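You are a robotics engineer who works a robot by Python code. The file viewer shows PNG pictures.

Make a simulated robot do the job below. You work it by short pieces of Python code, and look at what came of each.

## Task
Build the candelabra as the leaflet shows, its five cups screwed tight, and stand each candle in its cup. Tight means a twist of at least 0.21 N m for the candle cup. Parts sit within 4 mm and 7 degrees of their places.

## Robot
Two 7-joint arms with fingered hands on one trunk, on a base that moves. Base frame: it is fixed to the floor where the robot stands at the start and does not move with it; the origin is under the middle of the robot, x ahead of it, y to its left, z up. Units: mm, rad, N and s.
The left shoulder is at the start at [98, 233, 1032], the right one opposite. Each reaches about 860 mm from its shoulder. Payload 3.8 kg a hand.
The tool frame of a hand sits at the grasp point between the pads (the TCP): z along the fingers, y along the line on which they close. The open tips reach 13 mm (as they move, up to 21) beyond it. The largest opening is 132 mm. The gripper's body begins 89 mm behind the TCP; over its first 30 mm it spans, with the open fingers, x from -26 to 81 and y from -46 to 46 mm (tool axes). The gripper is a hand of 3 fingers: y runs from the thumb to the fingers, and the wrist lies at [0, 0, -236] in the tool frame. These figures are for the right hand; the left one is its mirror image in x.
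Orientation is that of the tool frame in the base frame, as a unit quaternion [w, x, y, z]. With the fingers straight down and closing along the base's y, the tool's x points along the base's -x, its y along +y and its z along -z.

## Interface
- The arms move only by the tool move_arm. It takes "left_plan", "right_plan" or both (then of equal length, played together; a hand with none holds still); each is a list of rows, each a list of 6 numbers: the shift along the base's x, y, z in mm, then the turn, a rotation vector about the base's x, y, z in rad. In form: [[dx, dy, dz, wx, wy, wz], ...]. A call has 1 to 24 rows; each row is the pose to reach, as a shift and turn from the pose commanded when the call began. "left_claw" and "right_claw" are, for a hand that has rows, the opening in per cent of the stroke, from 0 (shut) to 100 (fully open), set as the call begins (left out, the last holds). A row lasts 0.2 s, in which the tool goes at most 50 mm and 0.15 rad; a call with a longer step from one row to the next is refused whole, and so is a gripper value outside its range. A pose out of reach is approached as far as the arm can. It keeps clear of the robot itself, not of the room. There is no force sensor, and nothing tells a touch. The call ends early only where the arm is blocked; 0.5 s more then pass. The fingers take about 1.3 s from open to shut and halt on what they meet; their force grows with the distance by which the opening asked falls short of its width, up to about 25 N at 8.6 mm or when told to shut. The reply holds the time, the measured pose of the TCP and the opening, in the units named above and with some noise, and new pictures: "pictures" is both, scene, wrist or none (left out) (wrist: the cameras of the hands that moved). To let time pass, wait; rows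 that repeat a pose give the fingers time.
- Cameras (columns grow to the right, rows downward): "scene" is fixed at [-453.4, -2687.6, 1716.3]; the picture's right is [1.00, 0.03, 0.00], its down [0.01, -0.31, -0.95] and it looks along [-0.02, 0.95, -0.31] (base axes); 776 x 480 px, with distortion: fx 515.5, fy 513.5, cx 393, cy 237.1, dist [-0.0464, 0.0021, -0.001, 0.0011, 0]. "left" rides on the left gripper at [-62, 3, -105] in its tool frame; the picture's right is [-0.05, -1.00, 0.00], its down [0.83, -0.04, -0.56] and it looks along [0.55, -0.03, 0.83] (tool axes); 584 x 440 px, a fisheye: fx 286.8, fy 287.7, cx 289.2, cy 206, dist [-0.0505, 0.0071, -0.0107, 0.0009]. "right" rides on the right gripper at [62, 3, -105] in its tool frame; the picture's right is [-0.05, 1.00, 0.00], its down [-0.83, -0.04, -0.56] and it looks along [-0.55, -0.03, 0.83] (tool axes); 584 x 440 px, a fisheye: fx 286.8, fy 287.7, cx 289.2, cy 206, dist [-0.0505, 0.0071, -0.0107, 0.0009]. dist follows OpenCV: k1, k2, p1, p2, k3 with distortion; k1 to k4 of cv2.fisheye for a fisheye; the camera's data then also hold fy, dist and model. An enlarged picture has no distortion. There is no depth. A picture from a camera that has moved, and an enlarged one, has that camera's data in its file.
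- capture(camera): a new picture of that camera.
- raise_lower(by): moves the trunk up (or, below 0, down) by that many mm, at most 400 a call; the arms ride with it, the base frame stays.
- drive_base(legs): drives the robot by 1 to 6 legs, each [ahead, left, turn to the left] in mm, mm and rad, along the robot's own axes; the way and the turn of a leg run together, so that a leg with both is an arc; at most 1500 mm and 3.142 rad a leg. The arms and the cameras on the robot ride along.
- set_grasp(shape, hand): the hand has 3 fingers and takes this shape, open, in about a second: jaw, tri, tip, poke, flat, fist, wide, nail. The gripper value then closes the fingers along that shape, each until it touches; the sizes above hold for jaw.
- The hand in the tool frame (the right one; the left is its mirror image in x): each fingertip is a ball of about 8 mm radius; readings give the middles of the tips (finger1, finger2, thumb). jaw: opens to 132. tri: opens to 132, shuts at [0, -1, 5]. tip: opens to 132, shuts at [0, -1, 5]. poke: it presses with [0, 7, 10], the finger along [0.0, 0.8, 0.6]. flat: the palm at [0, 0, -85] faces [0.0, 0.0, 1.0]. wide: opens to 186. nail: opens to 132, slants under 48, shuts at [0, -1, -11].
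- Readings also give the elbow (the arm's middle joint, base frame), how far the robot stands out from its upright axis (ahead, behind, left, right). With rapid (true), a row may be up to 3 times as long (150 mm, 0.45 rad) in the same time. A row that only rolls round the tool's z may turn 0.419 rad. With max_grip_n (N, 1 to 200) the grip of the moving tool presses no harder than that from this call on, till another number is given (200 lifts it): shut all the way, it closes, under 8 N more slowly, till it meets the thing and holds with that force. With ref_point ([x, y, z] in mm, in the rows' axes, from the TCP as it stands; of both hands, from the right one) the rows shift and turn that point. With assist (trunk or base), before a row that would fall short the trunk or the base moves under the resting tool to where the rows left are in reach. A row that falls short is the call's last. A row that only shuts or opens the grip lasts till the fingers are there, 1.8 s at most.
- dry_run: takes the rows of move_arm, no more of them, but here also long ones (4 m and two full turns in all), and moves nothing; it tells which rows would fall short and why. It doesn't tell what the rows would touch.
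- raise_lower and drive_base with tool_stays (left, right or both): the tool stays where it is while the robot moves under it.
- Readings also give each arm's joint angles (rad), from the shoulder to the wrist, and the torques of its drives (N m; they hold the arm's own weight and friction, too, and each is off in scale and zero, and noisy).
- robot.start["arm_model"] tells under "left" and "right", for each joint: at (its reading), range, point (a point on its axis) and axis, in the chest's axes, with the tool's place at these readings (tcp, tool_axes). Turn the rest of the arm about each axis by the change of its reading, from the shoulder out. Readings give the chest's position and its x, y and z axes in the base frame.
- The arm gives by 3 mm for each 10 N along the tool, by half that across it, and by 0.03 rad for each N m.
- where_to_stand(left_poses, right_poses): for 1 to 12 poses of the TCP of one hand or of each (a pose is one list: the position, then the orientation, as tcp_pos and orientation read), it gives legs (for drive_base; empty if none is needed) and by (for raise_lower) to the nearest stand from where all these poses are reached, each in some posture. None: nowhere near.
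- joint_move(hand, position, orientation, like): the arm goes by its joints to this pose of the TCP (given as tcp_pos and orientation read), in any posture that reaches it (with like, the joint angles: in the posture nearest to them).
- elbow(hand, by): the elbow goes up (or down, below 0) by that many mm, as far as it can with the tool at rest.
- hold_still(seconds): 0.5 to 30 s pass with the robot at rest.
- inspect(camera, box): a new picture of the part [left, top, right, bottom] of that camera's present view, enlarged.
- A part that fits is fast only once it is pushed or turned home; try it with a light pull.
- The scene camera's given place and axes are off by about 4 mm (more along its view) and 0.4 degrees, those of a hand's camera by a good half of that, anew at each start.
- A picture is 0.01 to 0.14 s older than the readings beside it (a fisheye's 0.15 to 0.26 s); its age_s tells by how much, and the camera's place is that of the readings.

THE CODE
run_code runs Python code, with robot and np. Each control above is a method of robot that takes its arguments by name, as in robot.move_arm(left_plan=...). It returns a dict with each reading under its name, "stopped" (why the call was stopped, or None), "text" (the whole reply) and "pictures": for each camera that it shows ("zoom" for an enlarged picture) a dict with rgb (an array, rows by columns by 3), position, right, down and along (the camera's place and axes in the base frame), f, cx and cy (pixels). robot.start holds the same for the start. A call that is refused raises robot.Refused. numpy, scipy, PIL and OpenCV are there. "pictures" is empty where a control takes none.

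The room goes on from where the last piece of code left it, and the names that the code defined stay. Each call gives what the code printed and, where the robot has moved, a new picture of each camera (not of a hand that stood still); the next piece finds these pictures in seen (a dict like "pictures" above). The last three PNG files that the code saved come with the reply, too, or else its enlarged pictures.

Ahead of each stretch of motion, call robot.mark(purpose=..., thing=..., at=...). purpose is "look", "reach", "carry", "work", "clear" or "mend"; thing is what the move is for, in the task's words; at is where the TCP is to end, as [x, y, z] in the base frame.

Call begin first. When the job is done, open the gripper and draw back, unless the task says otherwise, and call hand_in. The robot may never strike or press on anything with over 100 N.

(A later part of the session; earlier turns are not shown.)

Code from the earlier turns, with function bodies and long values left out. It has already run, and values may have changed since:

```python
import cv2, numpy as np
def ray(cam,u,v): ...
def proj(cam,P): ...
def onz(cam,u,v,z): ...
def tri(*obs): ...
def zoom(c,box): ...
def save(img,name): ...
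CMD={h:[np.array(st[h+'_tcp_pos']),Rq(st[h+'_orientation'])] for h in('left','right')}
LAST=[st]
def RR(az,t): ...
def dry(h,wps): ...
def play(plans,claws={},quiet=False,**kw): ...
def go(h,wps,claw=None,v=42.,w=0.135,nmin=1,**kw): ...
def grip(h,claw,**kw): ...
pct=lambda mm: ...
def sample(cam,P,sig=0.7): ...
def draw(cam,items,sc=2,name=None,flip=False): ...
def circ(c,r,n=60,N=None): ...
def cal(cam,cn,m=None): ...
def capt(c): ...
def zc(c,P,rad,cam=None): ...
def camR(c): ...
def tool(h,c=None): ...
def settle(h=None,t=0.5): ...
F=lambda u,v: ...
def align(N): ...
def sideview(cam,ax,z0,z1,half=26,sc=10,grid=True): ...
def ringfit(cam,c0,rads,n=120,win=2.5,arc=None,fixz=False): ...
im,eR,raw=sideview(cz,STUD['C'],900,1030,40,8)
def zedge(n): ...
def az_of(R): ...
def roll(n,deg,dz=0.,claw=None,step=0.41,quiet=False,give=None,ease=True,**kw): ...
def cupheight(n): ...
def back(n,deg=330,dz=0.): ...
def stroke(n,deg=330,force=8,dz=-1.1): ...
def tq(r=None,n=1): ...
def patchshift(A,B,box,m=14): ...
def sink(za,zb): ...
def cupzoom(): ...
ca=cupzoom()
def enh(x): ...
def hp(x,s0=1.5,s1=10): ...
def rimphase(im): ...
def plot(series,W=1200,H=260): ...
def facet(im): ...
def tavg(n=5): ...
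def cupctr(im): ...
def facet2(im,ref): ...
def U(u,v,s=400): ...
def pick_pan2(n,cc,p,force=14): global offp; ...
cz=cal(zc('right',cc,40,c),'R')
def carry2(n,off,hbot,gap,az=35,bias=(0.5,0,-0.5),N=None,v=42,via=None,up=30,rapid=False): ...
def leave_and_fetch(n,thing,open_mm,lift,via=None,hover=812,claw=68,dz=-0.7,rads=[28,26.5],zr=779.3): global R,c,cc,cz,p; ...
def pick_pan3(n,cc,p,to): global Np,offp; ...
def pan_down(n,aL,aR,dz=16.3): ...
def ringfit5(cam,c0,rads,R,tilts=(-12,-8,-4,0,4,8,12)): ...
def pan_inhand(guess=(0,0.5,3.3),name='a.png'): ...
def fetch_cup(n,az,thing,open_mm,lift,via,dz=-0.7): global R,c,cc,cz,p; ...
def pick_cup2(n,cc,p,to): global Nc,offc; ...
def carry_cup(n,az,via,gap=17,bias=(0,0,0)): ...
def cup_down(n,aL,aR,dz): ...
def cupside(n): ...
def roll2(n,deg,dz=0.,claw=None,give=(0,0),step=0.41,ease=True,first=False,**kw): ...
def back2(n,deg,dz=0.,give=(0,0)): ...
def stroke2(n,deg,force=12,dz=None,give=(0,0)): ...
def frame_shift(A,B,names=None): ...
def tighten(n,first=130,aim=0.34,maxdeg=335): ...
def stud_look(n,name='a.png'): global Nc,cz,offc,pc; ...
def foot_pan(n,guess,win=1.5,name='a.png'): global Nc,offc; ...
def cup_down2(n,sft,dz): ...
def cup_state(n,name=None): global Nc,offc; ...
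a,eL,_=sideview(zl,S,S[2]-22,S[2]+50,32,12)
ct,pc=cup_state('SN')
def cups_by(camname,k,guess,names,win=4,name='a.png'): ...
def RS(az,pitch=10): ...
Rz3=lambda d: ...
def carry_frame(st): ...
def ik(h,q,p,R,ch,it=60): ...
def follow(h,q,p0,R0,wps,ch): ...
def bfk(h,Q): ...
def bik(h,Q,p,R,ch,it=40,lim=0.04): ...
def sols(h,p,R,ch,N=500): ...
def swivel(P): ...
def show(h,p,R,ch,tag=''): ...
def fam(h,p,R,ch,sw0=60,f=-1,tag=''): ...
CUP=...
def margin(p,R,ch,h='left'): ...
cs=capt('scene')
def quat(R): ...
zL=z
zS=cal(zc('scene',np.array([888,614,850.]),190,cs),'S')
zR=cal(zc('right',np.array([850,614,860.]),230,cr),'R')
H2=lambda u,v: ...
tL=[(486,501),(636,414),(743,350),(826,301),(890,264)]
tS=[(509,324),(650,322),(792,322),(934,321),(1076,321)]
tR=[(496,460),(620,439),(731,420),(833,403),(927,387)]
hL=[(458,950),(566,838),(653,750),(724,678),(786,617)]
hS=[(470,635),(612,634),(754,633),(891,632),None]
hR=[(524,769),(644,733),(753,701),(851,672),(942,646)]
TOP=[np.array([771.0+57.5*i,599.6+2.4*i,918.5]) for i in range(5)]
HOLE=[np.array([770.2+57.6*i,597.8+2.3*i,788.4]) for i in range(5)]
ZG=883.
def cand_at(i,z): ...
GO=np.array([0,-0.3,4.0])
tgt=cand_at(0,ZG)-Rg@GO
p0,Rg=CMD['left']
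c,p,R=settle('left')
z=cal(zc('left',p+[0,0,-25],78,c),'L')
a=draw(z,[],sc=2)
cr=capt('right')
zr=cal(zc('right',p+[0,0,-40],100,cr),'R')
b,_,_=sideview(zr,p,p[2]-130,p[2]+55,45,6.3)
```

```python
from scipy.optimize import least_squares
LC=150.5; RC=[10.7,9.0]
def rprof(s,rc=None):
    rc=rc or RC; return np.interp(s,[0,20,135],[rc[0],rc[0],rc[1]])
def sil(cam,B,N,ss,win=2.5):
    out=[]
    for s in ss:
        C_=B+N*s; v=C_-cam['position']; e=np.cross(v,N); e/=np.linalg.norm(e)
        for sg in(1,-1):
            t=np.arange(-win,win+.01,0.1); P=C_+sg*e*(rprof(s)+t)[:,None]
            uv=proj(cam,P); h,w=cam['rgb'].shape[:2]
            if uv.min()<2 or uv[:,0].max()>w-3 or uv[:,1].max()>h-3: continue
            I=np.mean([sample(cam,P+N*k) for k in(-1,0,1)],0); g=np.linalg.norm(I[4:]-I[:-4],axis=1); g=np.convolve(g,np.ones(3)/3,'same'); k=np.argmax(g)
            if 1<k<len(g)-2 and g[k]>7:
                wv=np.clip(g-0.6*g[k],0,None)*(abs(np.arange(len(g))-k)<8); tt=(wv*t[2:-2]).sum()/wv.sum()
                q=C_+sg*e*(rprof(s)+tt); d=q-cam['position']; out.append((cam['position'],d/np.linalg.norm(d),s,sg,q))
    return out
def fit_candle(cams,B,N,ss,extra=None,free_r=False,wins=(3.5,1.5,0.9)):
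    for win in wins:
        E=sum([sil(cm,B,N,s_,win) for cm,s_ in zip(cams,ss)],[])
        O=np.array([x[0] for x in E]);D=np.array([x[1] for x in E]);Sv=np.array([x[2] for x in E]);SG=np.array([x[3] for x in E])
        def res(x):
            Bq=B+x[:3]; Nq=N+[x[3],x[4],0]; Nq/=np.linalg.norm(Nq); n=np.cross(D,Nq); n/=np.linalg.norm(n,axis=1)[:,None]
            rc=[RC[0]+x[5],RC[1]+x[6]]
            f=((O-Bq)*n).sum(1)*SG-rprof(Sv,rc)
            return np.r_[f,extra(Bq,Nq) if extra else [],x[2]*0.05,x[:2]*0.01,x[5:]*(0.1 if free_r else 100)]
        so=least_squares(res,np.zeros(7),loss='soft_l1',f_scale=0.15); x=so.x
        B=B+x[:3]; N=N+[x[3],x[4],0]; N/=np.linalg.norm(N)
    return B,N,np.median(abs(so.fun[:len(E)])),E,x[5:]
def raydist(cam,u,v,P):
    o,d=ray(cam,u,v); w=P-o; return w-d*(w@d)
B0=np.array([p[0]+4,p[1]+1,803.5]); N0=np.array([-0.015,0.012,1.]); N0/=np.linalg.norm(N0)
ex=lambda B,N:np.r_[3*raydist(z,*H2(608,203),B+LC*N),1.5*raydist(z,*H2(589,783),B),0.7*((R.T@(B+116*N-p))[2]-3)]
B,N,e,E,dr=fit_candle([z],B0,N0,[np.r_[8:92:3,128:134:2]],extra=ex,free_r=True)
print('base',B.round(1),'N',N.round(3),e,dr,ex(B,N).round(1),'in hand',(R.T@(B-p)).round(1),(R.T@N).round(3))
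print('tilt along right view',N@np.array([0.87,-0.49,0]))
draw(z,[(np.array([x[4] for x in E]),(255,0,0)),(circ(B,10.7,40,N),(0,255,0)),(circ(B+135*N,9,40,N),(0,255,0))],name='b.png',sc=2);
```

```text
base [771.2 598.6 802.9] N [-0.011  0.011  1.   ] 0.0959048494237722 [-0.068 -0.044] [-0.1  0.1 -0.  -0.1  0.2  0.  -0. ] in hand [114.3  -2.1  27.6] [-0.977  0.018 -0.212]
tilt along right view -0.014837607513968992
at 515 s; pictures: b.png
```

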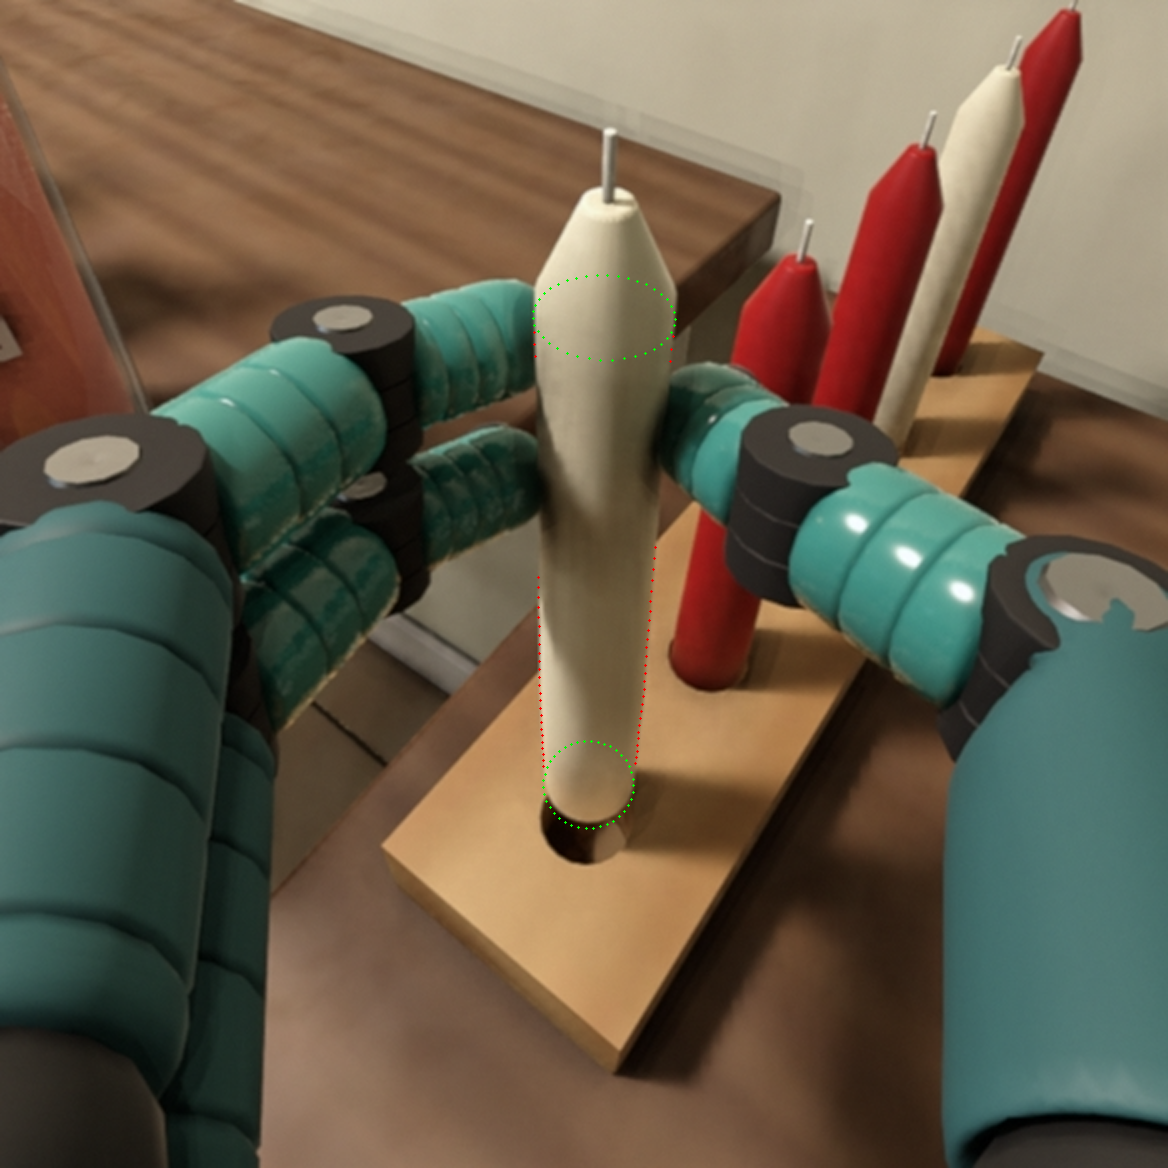

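```python
offB,NB=R.T@(B-p),R.T@N
def carry_candle(n,az,via,gap=14,pitch=12,bias=(0,0,0)):
    Rg=RS(az,pitch); Rg=align(Rg@NB)@Rg
    tgt=CUP[n]+[0,0,gap]-Rg@offB-np.array(bias)
    wps=[(np.array(v[:3],float),RS(v[3],pitch)) for v in via]
    d=(wps[-1][0]-tgt)[:2]; d/=np.linalg.norm(d)
    wps+=[(np.r_[tgt[:2]+d*14,tgt[2]+10],Rg),(tgt,Rg)]
    t=dry('left',wps); print(t[:260])
    if 'every row' not in t: return None
    r=go('left',wps,v=44,w=0.14); print('elbow',r['left_elbow']); return r
def candle_check(n,name='a.png',scene=False):
    """side views of the candle's foot and the cup by the right and the own camera"""
    global eR,eL,offB,NB
    S=CUP[n]; cl=capt('left'); p,R=tool('left',cl); cr=capt('right'); B=p+R@offB; N=R@NB
    zr=cal(zc('right',S+[0,0,50],85,cr),'R'); zl=cal(zc('left',B+N*85,80,cl),'L')
    zr2=cal(zc('right',S+[0,0,2],28,cr),'R'); zl2=cal(zc('left',S+[0,0,2],26,cl),'L')
    a,eR,_=sideview(zr2,S,S[2]-22,S[2]+26,22,15)
    # own camera: the cup's rim and the candle's outline
    try: q,s=ringfit(zl2,S,[16.0],win=4,fixz=True)
    except Exception as ex: q,s=S,0
    Bl,Nl,e,E,_=fit_candle([zl2,zl],B,N,[np.r_[4:40:2],np.r_[40:92:3,128:134:2]],extra=lambda B_,N_:np.r_[0.5*(R.T@(B_-B))[[0,2]],50*(R.T@(N_-N))[2]])
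    d=(S-cl['position'])[:2]; d/=np.linalg.norm(d); eL=np.array([d[1],-d[0],0])
    Br,Nr,e2,E2,_=fit_candle([zr2,zr],B,N,[np.r_[4:18:1.5],np.r_[18:95:3]],extra=lambda B_,N_:np.r_[0.5*(B_-B)[2],0.5*np.cross(eR,B_-B)[2],50*np.cross(eR,N_-N)[2]],wins=(6,2,1))
    print('own: rim',q.round(1),'%.2f'%s,'foot-rim along eL %.2f'%((Bl-q)@eL),'tilt %.3f'%(Nl@eL),'e %.2f'%e,'eL',eL[:2].round(2),'foot z-rim %.1f'%(B[2]-q[2]))
    print('right: foot at px %.0f'%(330+15*(Br-S)@eR),'tilt %.3f'%(Nr@eR),'e %.2f'%e2,'eR',eR[:2].round(2),'predicted px %.0f'%(330+15*(B-S)@eR))
    b=draw(zl2,[(circ(q,16),(255,0,0)),(circ(Bl,10.7,40,Nl),(0,255,0))],sc=2); b=cv2.resize(b,(720,720),interpolation=cv2.INTER_AREA)
    f,_,_=sideview(zr,S,S[2]-30,S[2]+150,30,4)
    save(np.hstack([a,b,f]),name); return Bl-q,Nl,Nr
r=carry_candle('SF',-55,[(795,520,1000,25),(835,370,1100,0),(800,120,1140,-30)])
if r:
    p0,Rg=CMD['left']; go('left',[(p0+[0,0,-9],Rg)],v=6); settle('left'); out=candle_check('SF')
```

```text
every row is in reach
left fingertips at the last pose, as now bent (base frame): [[671.0, -130.0, 1137.0], [669.0, -125.0, 1113.0], [646.0, -144.0, 1125.0]]
left t 519.4 stopped None tcp [ 656.3 -133.3 1125. ] err [ 0.7 -1.3 -0.6] rot err deg [-0.05  0.13 -0.01] w 13.6
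   tips [[-11.6, 13.7, 4.2], [11.4, 13.7, 5.5], [0.6, -15.5, 4.2]] q [1.143, 0.106, -0.562, 1.827, 0.077, -1.19, 2.107] tau [14.15, 0.48, 2.94, 7.4, -0.16, 0.5, -0.38]
elbow [530.3, 286.6, 983.8]
left t 520.2 stopped None tcp [ 656.1 -133.2 1118.2] err [ 0.5 -1.2  1.6] rot err deg [-0.13  0.17 -0.08] w 13.6
   tips [[-11.6, 13.7, 4.2], [11.4, 13.7, 5.5], [0.6, -15.5, 4.2]] q [1.124, 0.105, -0.569, 1.829, 0.065, -1.176, 2.107] tau [14.09, -0.56, 2.7, 7.29, -0.23, 0.37, -0.34]
left true [ 657.52 -133.07 1118.15] err [ 1.93 -1.04  1.54] rot [ 0.03  0.1  -0.03] w 14.0 [[-11.7, 12.6, 4.3], [11.4, 13.7, 5.5], [0.6, -15.5, 4.2]] tau [13.98, -0.05, 3.11, 7.21, -0.24, 0.42, -0.36]
own: rim [ 656.8 -133.7  994. ] 0.55 foot-rim along eL -0.62 tilt 0.003 e 0.13 eL [-0.83 -0.55] foot z-rim 6.5
right: foot at px 466 tilt -0.056 e 0.11 eR [ 0.38 -0.92] predicted px 354
at 521 s; pictures: scene, left, a.png
```

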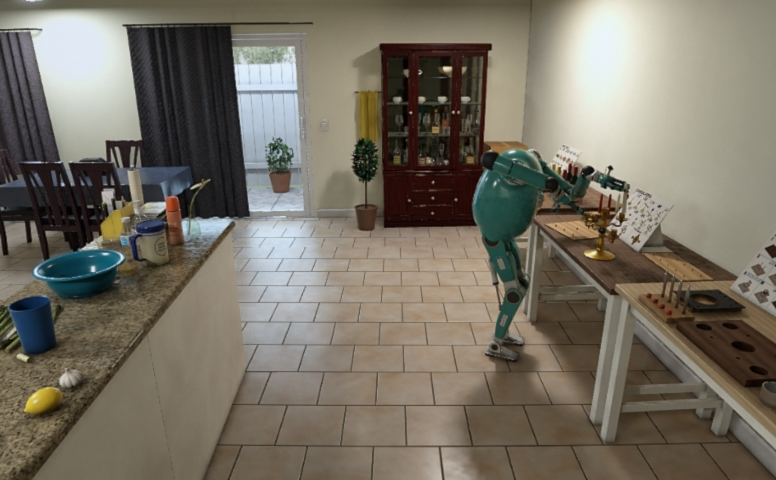

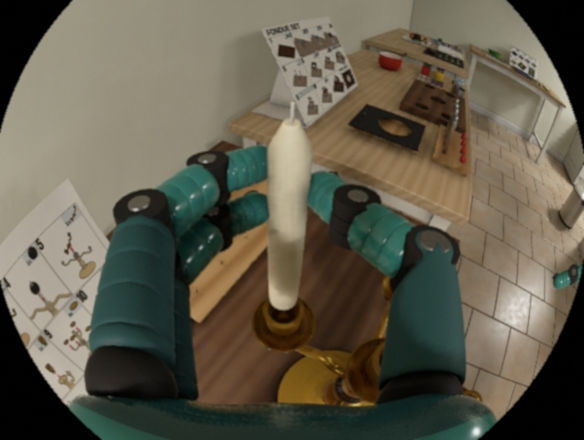

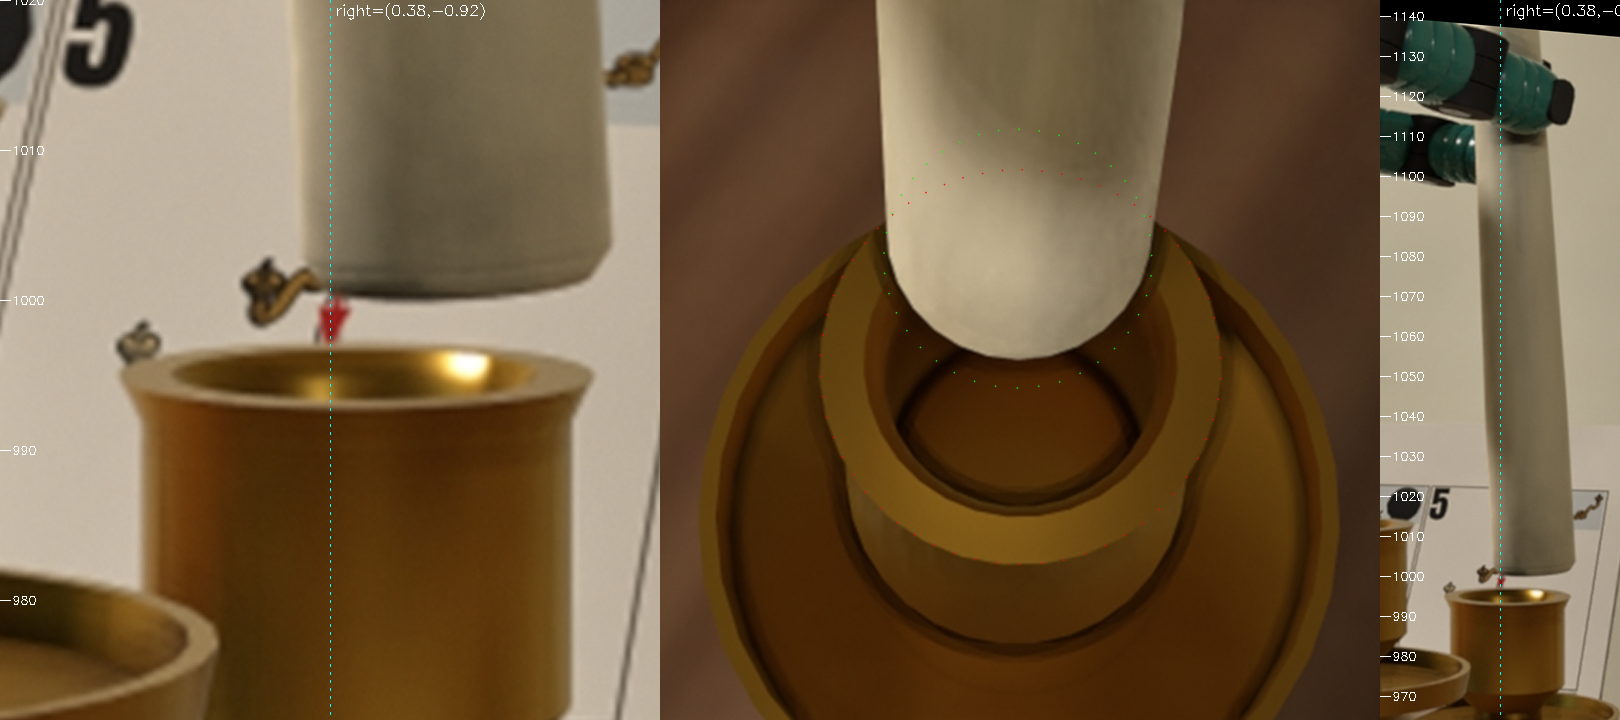

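```python
def side_right(n,Bg,Ng):
    S=CUP[n]; cr=capt('right')
    zr=cal(zc('right',S+[0,0,50],85,cr),'R'); zr2=cal(zc('right',S+[0,0,2],30,cr),'R')
    a,e,raw=sideview(zr2,S,S[2]-22,S[2]+26,22,15)
    lo=max(4,S[2]+4-Bg[2])
    Br,Nr,e2,E2,_=fit_candle([zr2,zr],Bg,Ng,[np.r_[lo:lo+14:1.5],np.r_[lo+14:95:3]],extra=lambda B_,N_:np.r_[0.5*(B_-Bg)[2],0.5*np.cross(e,B_-Bg)[2],50*np.cross(e,N_-Ng)[2]],wins=(5,2,1))
    return Br,Nr,e,a
p,R=tool('left'); Bg=p+R@offB+6.5*eR; Ng=np.array([0,0,1.])-0.05*eR; Ng/=np.linalg.norm(Ng)
for i in range(2):
    Br,Nr,e,a=side_right('SF',Bg,Ng); print('foot px %.1f tilt %.4f'%(330+15*(Br-CUP['SF'])@e,Nr@e)); 
    if i==0: settle(t=1.0)
```

```text
foot px 466.1 tilt -0.0560
foot px 467.5 tilt -0.0570
at 522 s; pictures: scene, 1372_zoom.png, 1375_zoom.png, 1376_zoom.png
```

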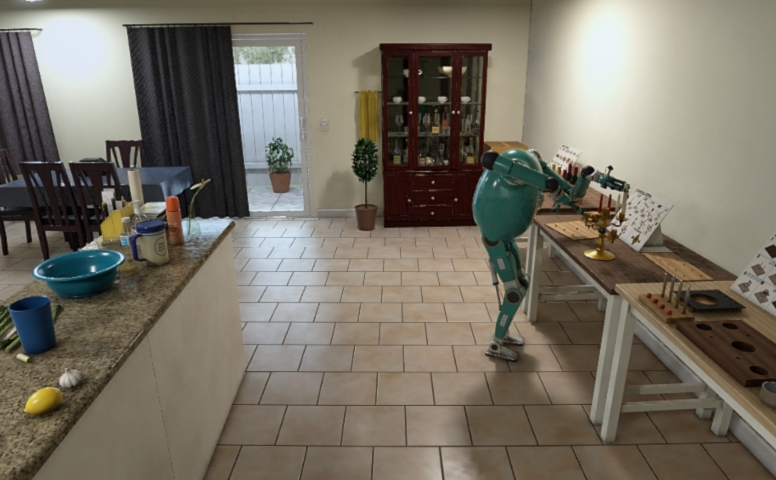

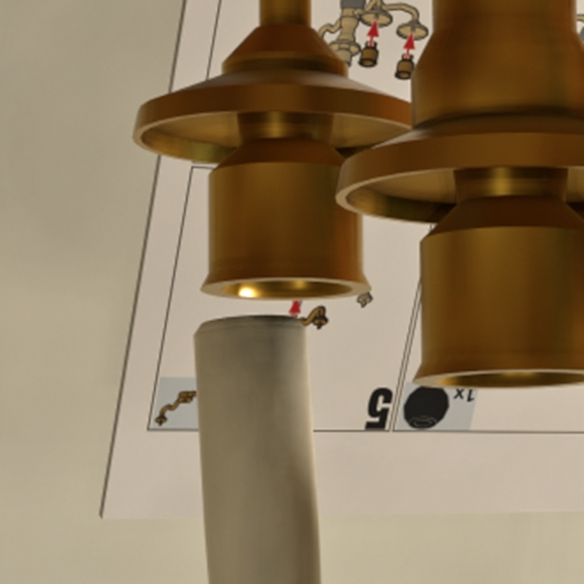

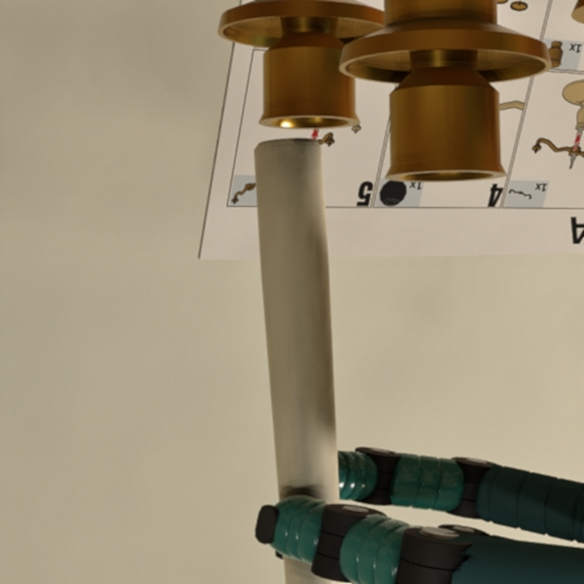

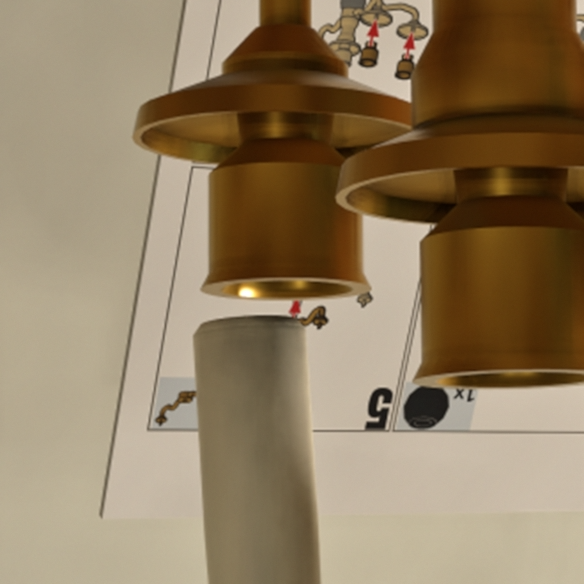

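```python
def solve2(aL,aR): return np.r_[np.linalg.solve(np.array([eL[:2],eR[:2]]),[aL,aR]),0]
def candle_fix(n,aL,aR,tL,tR,dz,rows=3,update=True):
    global offB,NB
    p,R=tool('left'); d=solve2(aL,aR); N=solve2(tL,tR)+[0,0,1]; N/=np.linalg.norm(N)
    B=p+R@offB; B=np.r_[CUP[n][:2]+d[:2],B[2]]
    NB=R.T@N
    G_=np.array([0,-0.3,3.5]); offB_new=G_-NB*np.linalg.norm(offB-G_); offB=offB_new
    p0,R0_=CMD['left']; R1=align(N)@R0_; p1=p0+R0_@offB-d+[0,0,dz]-R1@offB
    print('foot moves',-d,'tcp moves',(p1-p0).round(1),'in hand',offB.round(1),NB.round(3))
    return go('left',[(p1,R1)],nmin=rows)
r=candle_fix('SF',-0.5,7.0,0.003,-0.057,-3.3); settle('left'); out=candle_check('SF')
```

```text
foot moves [-4.401  5.752 -0.   ] tcp moves [-0.3  0.2 -2.9] in hand [112.5  -2.2  35.1] [-0.963  0.016 -0.27 ]
left t 522.6 stopped None tcp [ 655.4 -132.6 1112.9] err [ 0.1 -0.8 -0.8] rot err deg [ 0.05 -0.01  0.  ] w 13.7
   tips [[-12.3, 12.7, 4.5], [11.4, 13.7, 5.5], [0.6, -15.5, 4.2]] q [1.148, 0.099, -0.56, 1.817, 0.106, -1.237, 2.093] tau [15.06, -0.74, 3.28, 6.94, -0.33, 0.52, -0.31]
left true [ 655.07 -133.03 1112.68] err [-0.21 -1.19 -1.04] rot [ 0.18 -0.03 -0.18] w 13.7 [[-12.3, 12.7, 4.5], [11.4, 13.7, 5.5], [0.6, -15.5, 4.2]] tau [14.28, -0.59, 2.9, 7.28, -0.23, 0.45, -0.32]
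own: rim [ 655.1 -133.1  994. ] 0.53 foot-rim along eL 1.22 tilt -0.007 e 0.07 eL [-0.82 -0.57] foot z-rim 0.9
right: foot at px 339 tilt 0.013 e 0.12 eR [ 0.38 -0.92] predicted px 349
at 523 s; pictures: scene, left, a.png
```

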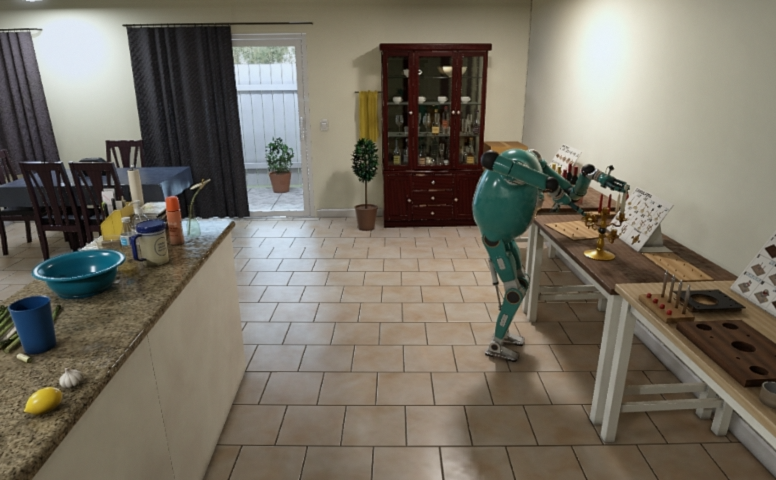

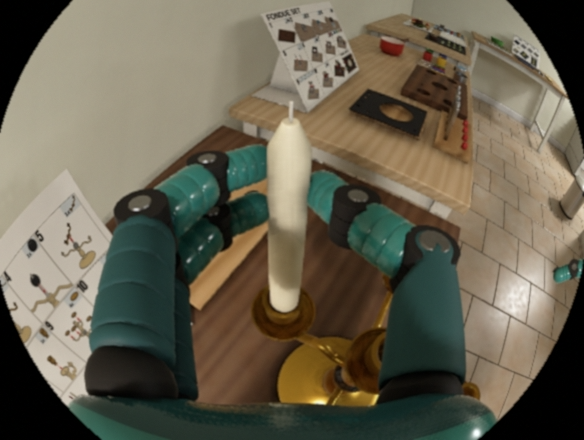

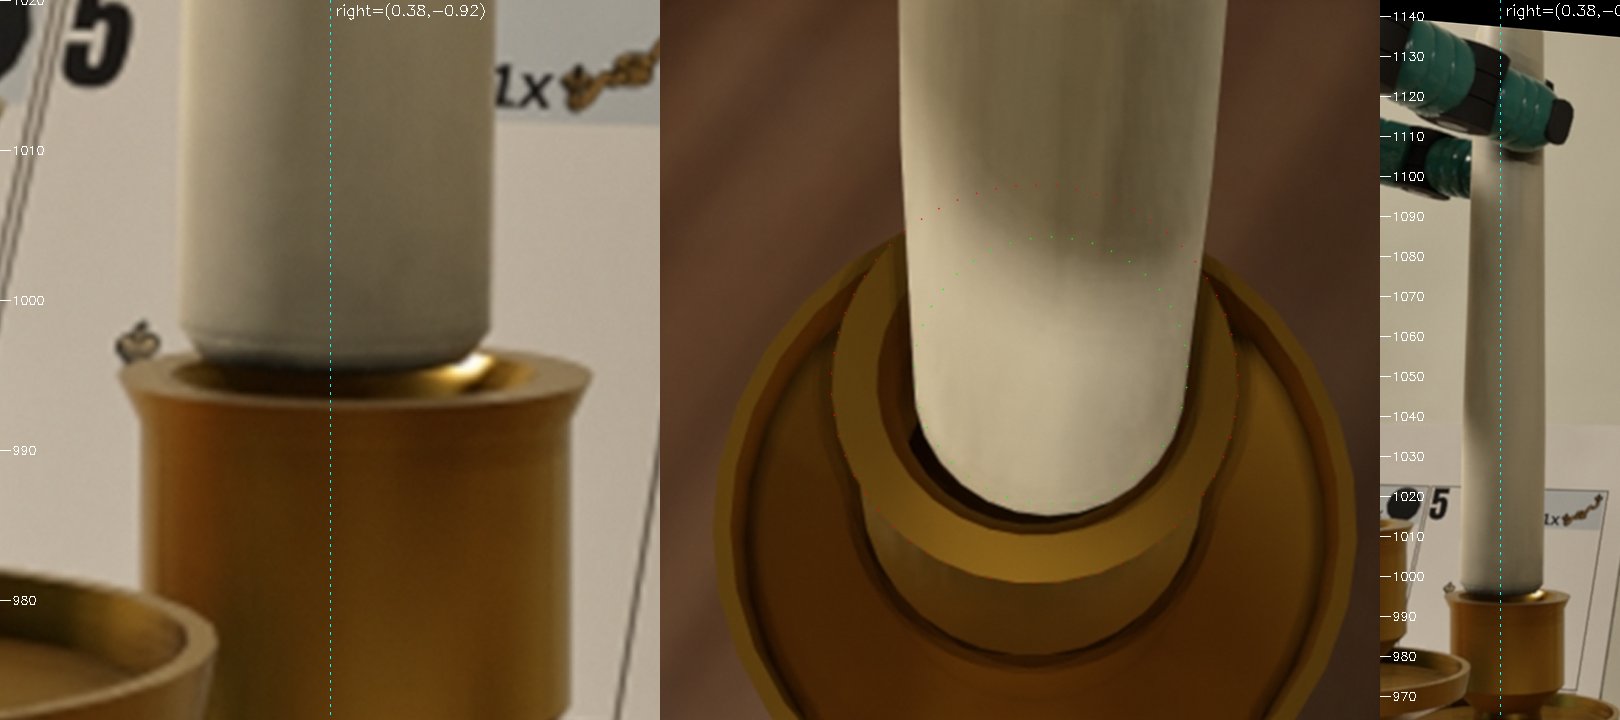

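```python
def candle_down(aL,aR,dz,tL=0,tR=0):
    d=solve2(aL,aR); N=solve2(tL,tR)+[0,0,1]; N/=np.linalg.norm(N); p0,R0_=CMD['left']; R1=align(N)@R0_; f0=p0+R0_@offB-d; print(-d)
    return play({'left':[(f0+[0,0,-z]-R1@offB,R1) for z in np.array([0.02,0.16,0.42,0.75,1])*dz]})
r=candle_down(1.1,-1.3,20,-0.004,0.008); c,p,R=settle('left')
def candle_seat(n,name='a.png'):
    S=CUP[n]; cr=capt('right'); zr=cal(zc('right',S+[0,0,60],98,cr),'R'); f,e,_=sideview(zr,S,S[2]-35,S[2]+150,32,5)
    cl=capt('left'); zl2=cal(zc('left',S+[0,0,2],26,cl),'L'); b=cv2.resize(zl2['rgb'],(f.shape[0],f.shape[0]),interpolation=cv2.INTER_CUBIC)
    save(np.hstack([f,b]),name)
candle_seat('SF')
```

```text
[ 1.796 -0.662 -0.   ]
left t 524.6 stopped None tcp [ 655.6 -133.6 1093.6] err [-0.5 -1.7 -0.1] rot err deg [-0.11 -0.02 -0.17] w 13.7
   tips [[-12.3, 12.7, 4.5], [11.4, 13.7, 5.5], [0.6, -15.5, 4.2]] q [1.098, 0.101, -0.581, 1.815, 0.072, -1.183, 2.093] tau [13.78, -0.32, 2.93, 7.5, -0.25, 0.53, -0.38]
left true [ 657.24 -132.42 1094.14] err [ 1.16 -0.53  0.45] rot [-0.18 -0.22 -0.05] w 13.7 [[-12.3, 12.7, 4.5], [11.4, 13.7, 5.5], [0.6, -15.5, 4.2]] tau [14.45, 0.12, 2.99, 7.45, -0.24, 0.49, -0.31]
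at 525 s; pictures: scene, left, a.png
```

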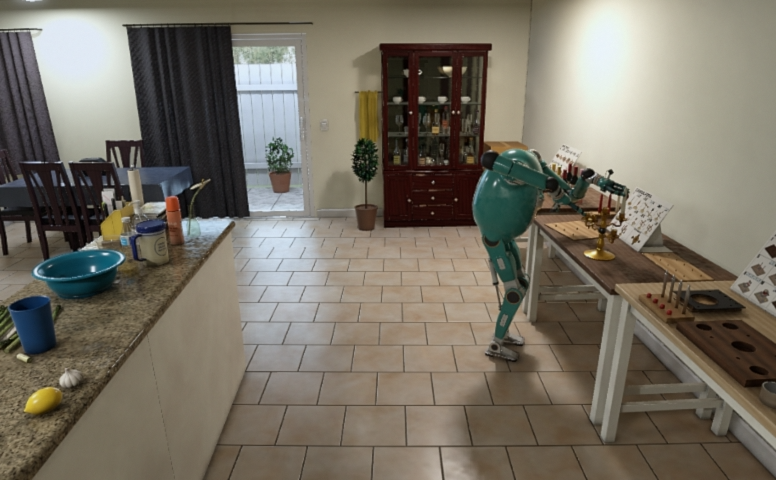

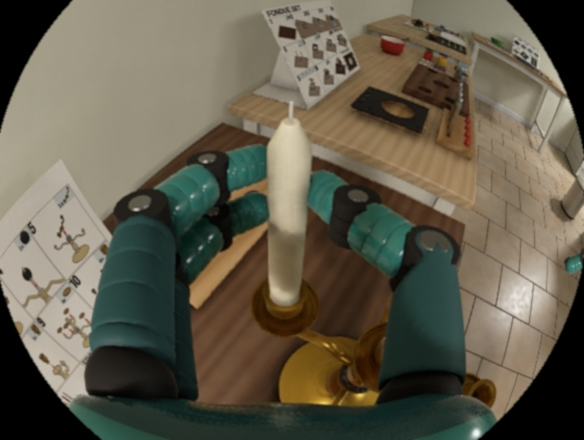

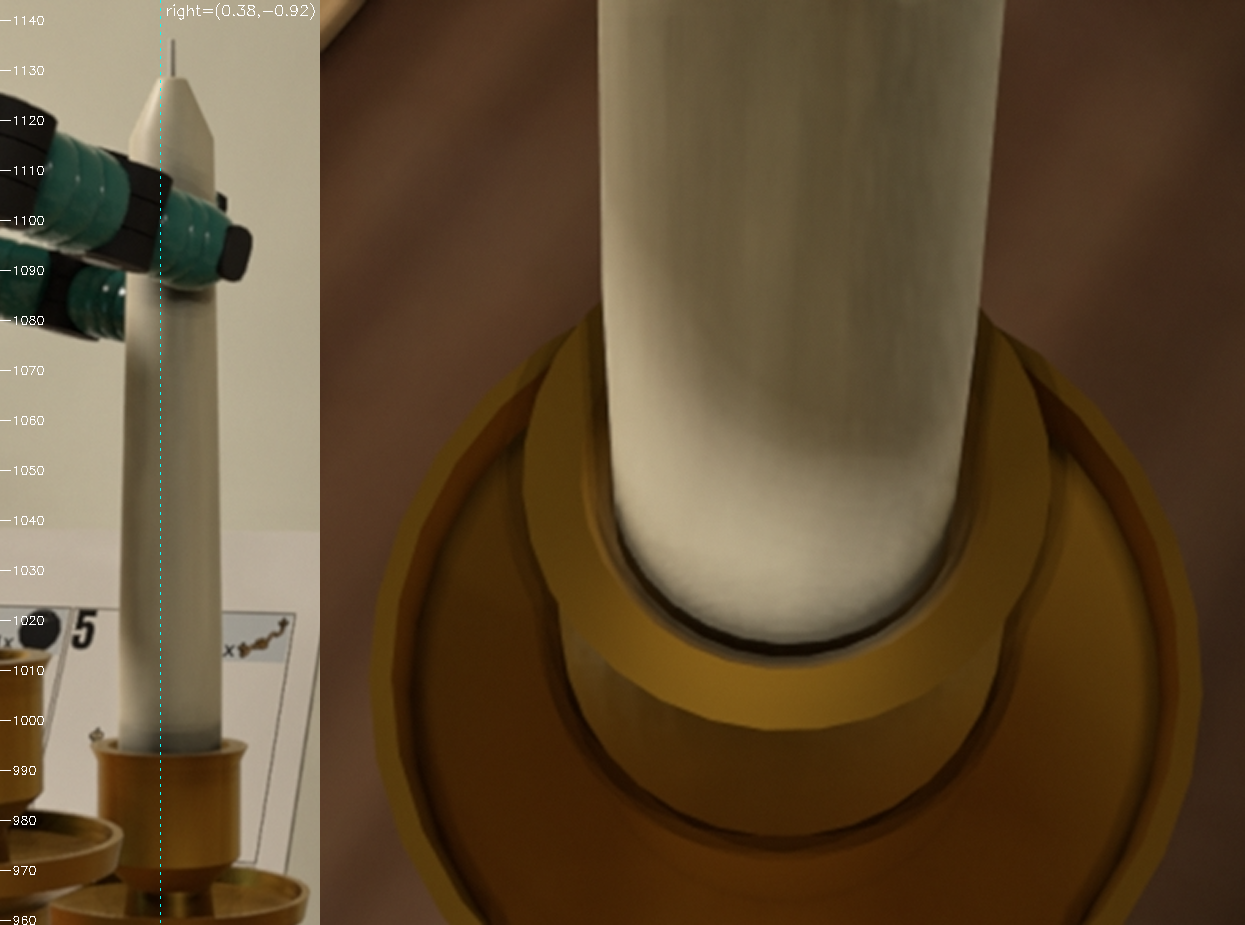

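```python
def candle_top(n):
    S=CUP[n]; cr=capt('right'); zr=cal(zc('right',S+[0,0,65],92,cr),'R'); f,e,raw=sideview(zr,S,S[2]-12,S[2]+148,24,6); return f
p0,Rg=CMD['left']
r=play({'left':[(p0+[0,0,-3.5],Rg),(p0+[0,0,-6],Rg)]}); c,p,R=settle('left'); candle_seat('SF')
```

```text
left t 525.6 stopped None tcp [ 656.9 -131.2 1090. ] err [0.8 0.7 2.3] rot err deg [-0.37 -0.16 -0.13] w 13.7
   tips [[-12.3, 12.7, 4.5], [11.4, 13.7, 5.5], [0.6, -15.5, 4.2]] q [1.084, 0.101, -0.585, 1.817, 0.065, -1.171, 2.091] tau [12.05, -0.92, 2.08, 6.36, -0.04, -0.03, -0.28]
left true [ 656.45 -132.88 1090.08] err [ 0.37 -0.99  2.39] rot [-0.26 -0.26 -0.09] w 13.7 [[-12.3, 12.7, 4.5], [11.4, 13.7, 5.5], [0.6, -15.5, 4.2]] tau [12.2, -0.32, 1.95, 6.15, 0.2, -0.26, -0.35]
at 526 s; pictures: scene, left, a.png
```

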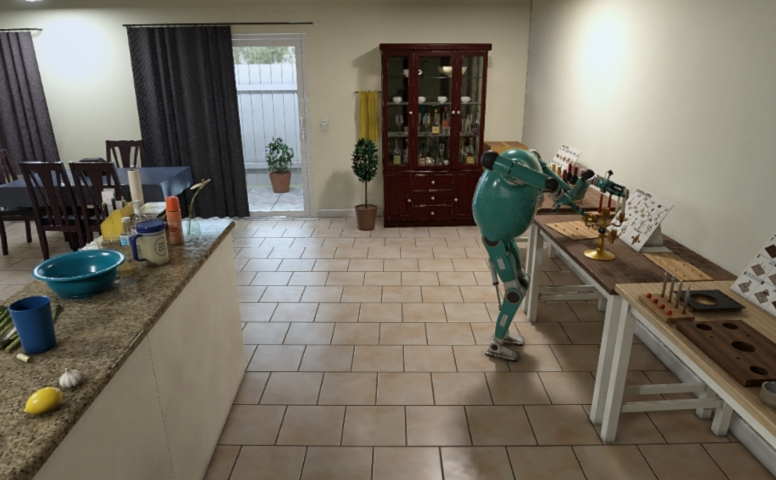

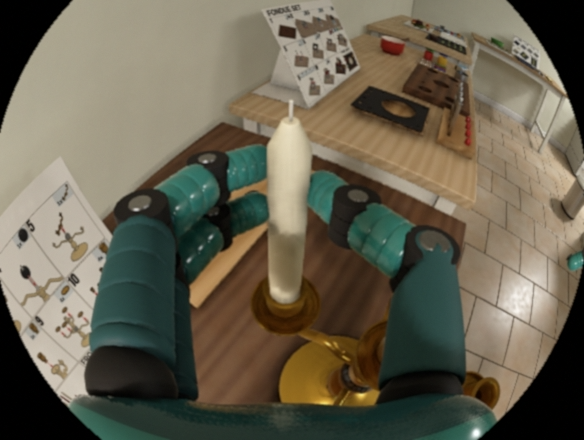

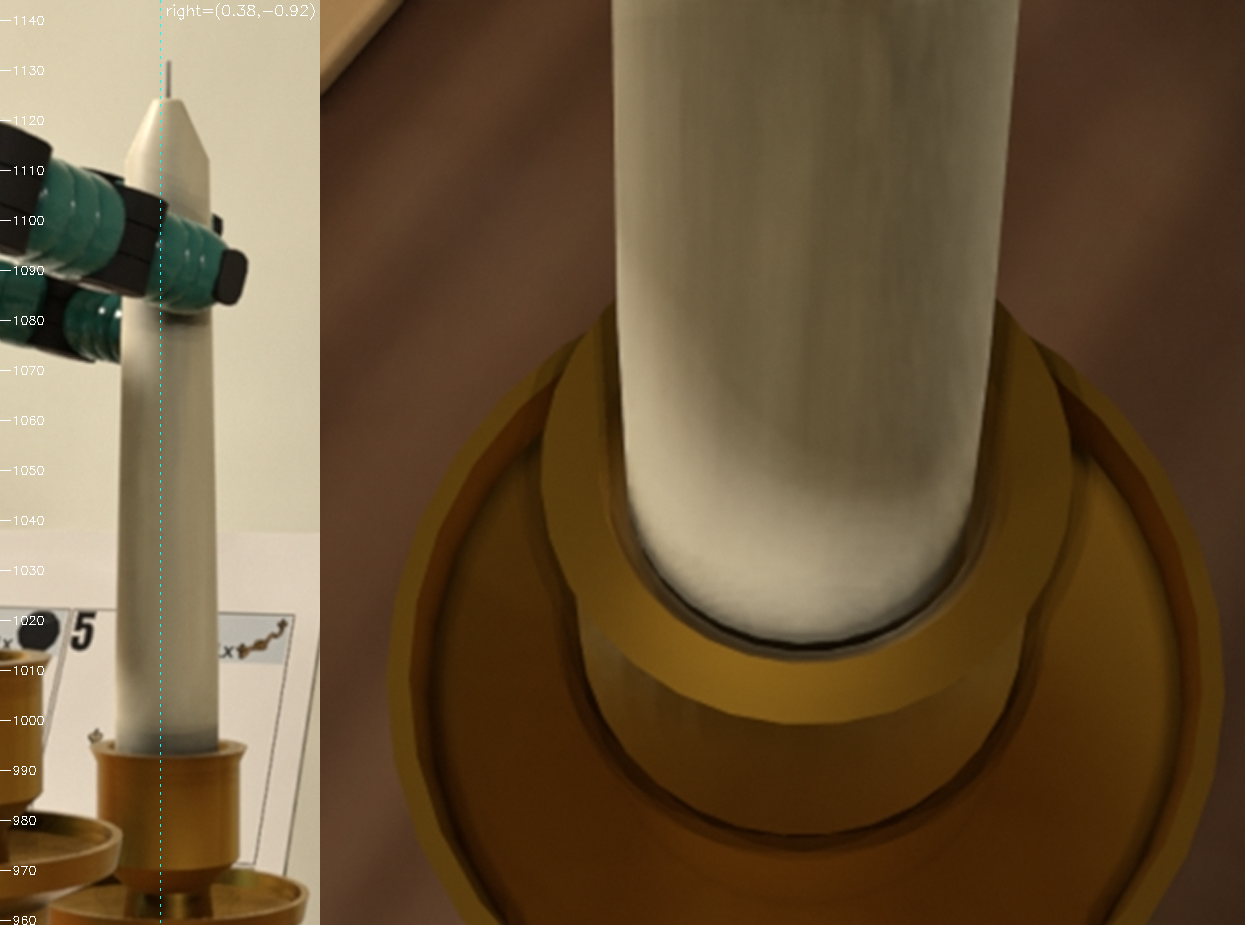

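```python
# depth of an empty cup from a stored picture
ct_,s_=ringfit(cz,pc+[3.9,2,41.3+37.4],[16.0,12.45],win=4) if False else (None,None)
cl=capt('left'); zq=cal(zc('left',CUP['LM'],30,cl),'L')
print([k for k in ('zq','cq') if k in globals()])
```

```text
['zq', 'cq']
at 526 s; pictures: 1406_zoom.png
```

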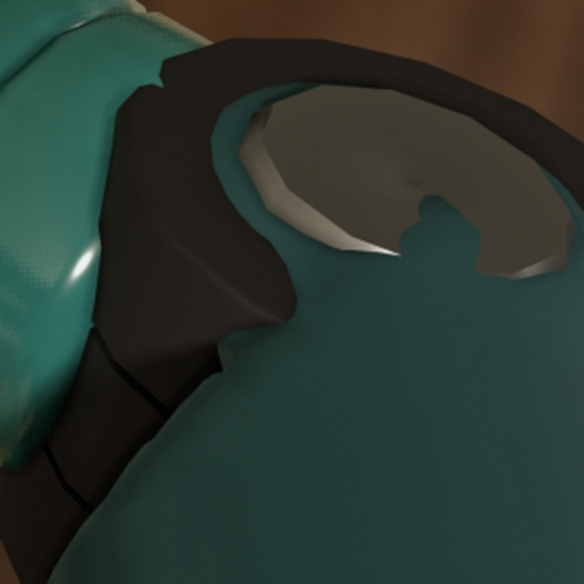

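```python
# stored right-camera view 'ca': cup top in the hand about (-1,1.4,-9.3); rebuild that zoom's geometry in tool axes
cr=capt('right'); p_,R_=tool('right',cr); zz_=cal(zoom('right',[240,150,345,245]),'R'); zz_['rgb']=ca.astype(np.uint8)
# turn the scene so the tool points straight down
Rd=RR(0,0)@R_.T; cam=dict(zz_); cam['position']=Rd@(zz_['position']-p_)
for k in('right','down','along'): cam[k]=Rd@zz_[k]
top,s_=ringfit(cam,RR(0,0)@np.array([-1,1.4,-9.3]),[16.0,12.45],win=3); print(top,s_)
cam['rgb']=np.clip(ca*2,0,255).astype(np.uint8)
draw(cam,[(circ(top,16),(255,0,0))]+[(circ(top-[0,0,d],11.2,120),c_) for d,c_ in((18,(0,255,255)),(21,(0,255,0)),(24,(255,0,255)))],name='a.png',sc=2);
```

```text
[1.557 1.233 9.156] 1.5838134592851596
at 526 s; pictures: a.png
```

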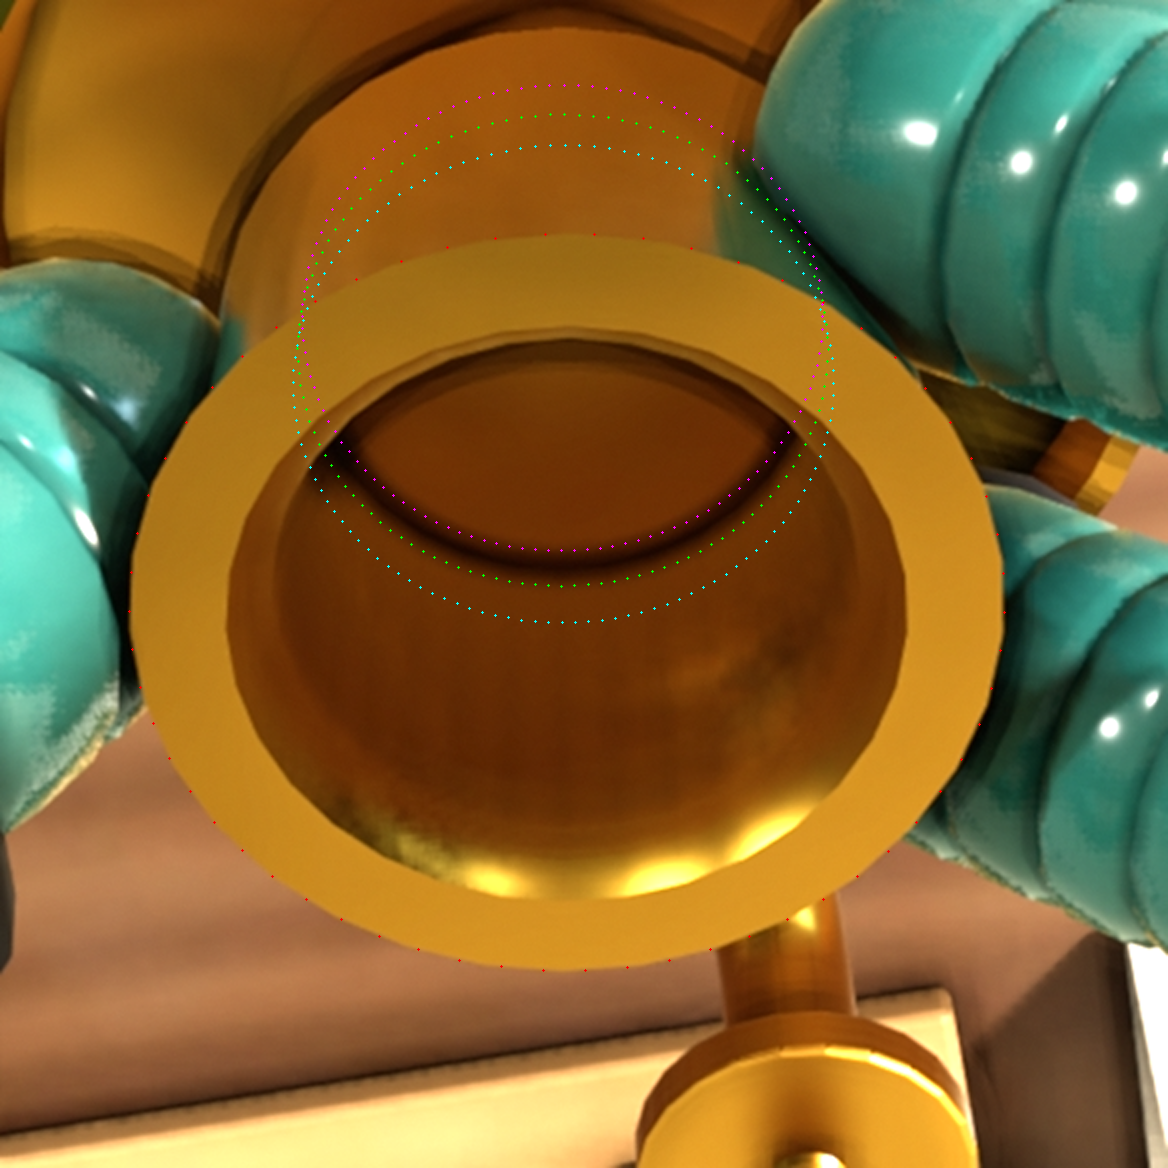

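```python
f0=candle_top('SF')
p0,Rg=CMD['left']
r=play({'left':[(p0+[0,0,-2.5],Rg)]}); c,p,R=settle('left'); f1=candle_top('SF')
print(patchshift(f0,f1,(120,60,200,160),m=12),patchshift(f0,f1,(50,880,270,945),m=12))
save(np.hstack([f0,f1]),'a.png')
```

```text
left t 526.9 stopped None tcp [ 656.4 -130.1 1089.8] err [0.3 1.8 4.6] rot err deg [-0.58 -0.26  0.09] w 13.7
   tips [[-12.3, 12.7, 4.5], [11.4, 13.7, 5.5], [0.6, -15.5, 4.2]] q [1.087, 0.113, -0.597, 1.82, 0.061, -1.166, 2.11] tau [9.85, 0.12, 0.53, 4.91, 0.76, -1.12, -0.35]
left true [ 655.81 -130.29 1088.96] err [-0.27  1.6   3.78] rot [-0.45 -0.32 -0.12] w 13.7 [[-12.3, 12.7, 4.5], [11.4, 13.7, 5.5], [0.6, -15.5, 4.2]] tau [10.32, 0.64, 1.07, 4.92, 0.61, -0.94, -0.35]
(np.float32(-4.6), np.float32(-0.9), 0.89) (np.float32(0.1), np.float32(-0.0), 1.0)
at 527 s; pictures: scene, a.png
```

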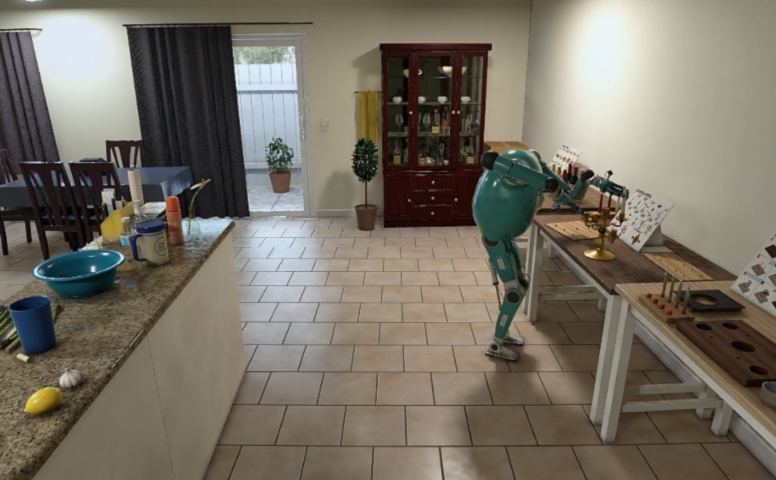

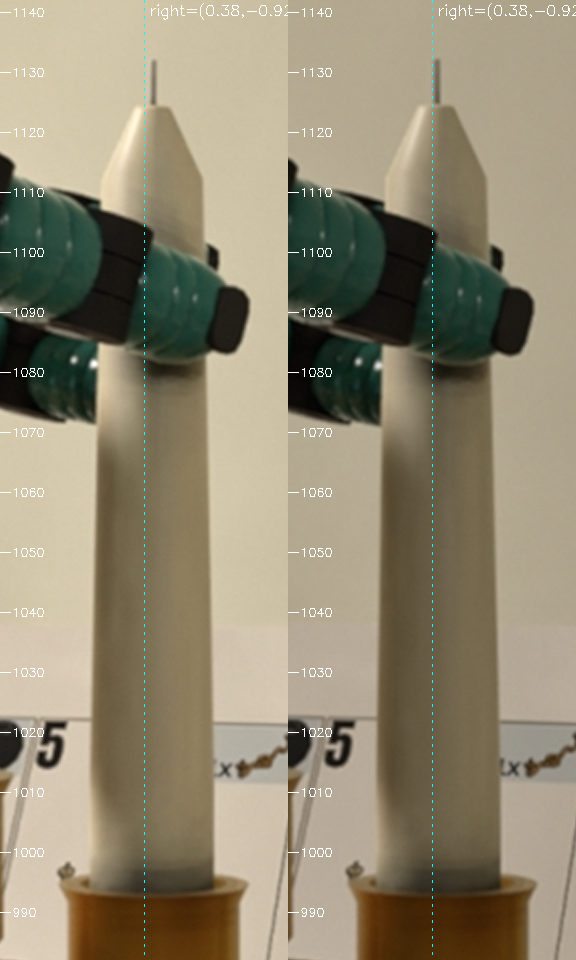

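```python
TOP=[t+[-1.6,-1.6,0] for t in TOP]; HOLE=[h+[-1.1,-1.2,0] for h in HOLE]
def next_candle(i,thing,az,pitch,zg,via,unload=2.5,back=45):
    global c,p,R,z
    p0,Rg=CMD['left']
    robot.mark(purpose='clear',thing=thing,at=[float(x) for x in p0-back*Rg[:,2]])
    play({'left':[(p0+[0,0,unload],Rg)]*2},{'left':pct(46)},quiet=True)
    R1=RS(az,pitch); tgt=cand_at(i,zg)-R1@GO
    robot.mark(purpose='reach',thing='red candle' if i in(1,2,4) else 'white candle',at=[float(x) for x in tgt])
    wps=[(p0+[0,0,unload]-back*Rg[:,2],Rg)]+[(np.array(v[:3],float),RS(v[3],10)) for v in via]+[(tgt-60*R1[:,2]+[0,0,8],R1),(tgt-22*R1[:,2],R1)]
    t=dry('left',wps+[(tgt,R1)]); print(t[:200])
    if 'every row' not in t: return
    go('left',wps,v=44,w=0.14,quiet=True); r=go('left',[(tgt,R1)],v=12); print('elbow',r['left_elbow'])
    c,p,R=settle('left')
    z=cal(zc('left',cand_at(i,872),72,c),'L')
    draw(z,[(np.array([cand_at(i,zz) for zz in (788.4,820,850,883,918.5)]),(0,255,0)),(circ(cand_at(i,905),9),(0,255,255)),(circ(HOLE[i],11),(0,255,255))],name='b.png',sc=2)
next_candle(1,'white candle',36,8,887,[(740,110,1110,-30),(800,360,1020,2)],unload=3.5)
save(candle_top('SF'),'a.png')
```

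```text
every row is in reach
left fingertips at the last pose, as now bent (base frame): [[818.0, 617.0, 899.0], [814.0, 616.0, 875.0], [840.0, 582.0, 887.0]]
left t 533.7 stopped None tcp [823.2 597.9 886.7] err [-0.3 -0.1 -0.9] rot err deg [ 0.07 -0.04  0.17] w 45.2
   tips [[-12.4, 31.3, 5.3], [12.4, 31.0, 4.7], [0.1, -32.6, 3.9]] q [0.175, 0.363, 0.253, 1.838, -0.826, -1.002, 2.695] tau [5.05, 7.07, 0.98, 8.92, -0.57, 0.05, -0.33]
elbow [352.8, 533.9, 862.2]
left true [823.92 598.72 887.65] err [0.45 0.77 0.09] rot [ 0.13  0.19 -0.12] w 45.2 [[-12.4, 31.3, 5.3], [12.4, 31.0, 4.7], [0.1, -32.6, 3.9]] tau [4.97, 7.29, 1.29, 8.77, -0.46, -0.01, -0.33]
at 534 s; pictures: scene, left, b.png, a.png
```

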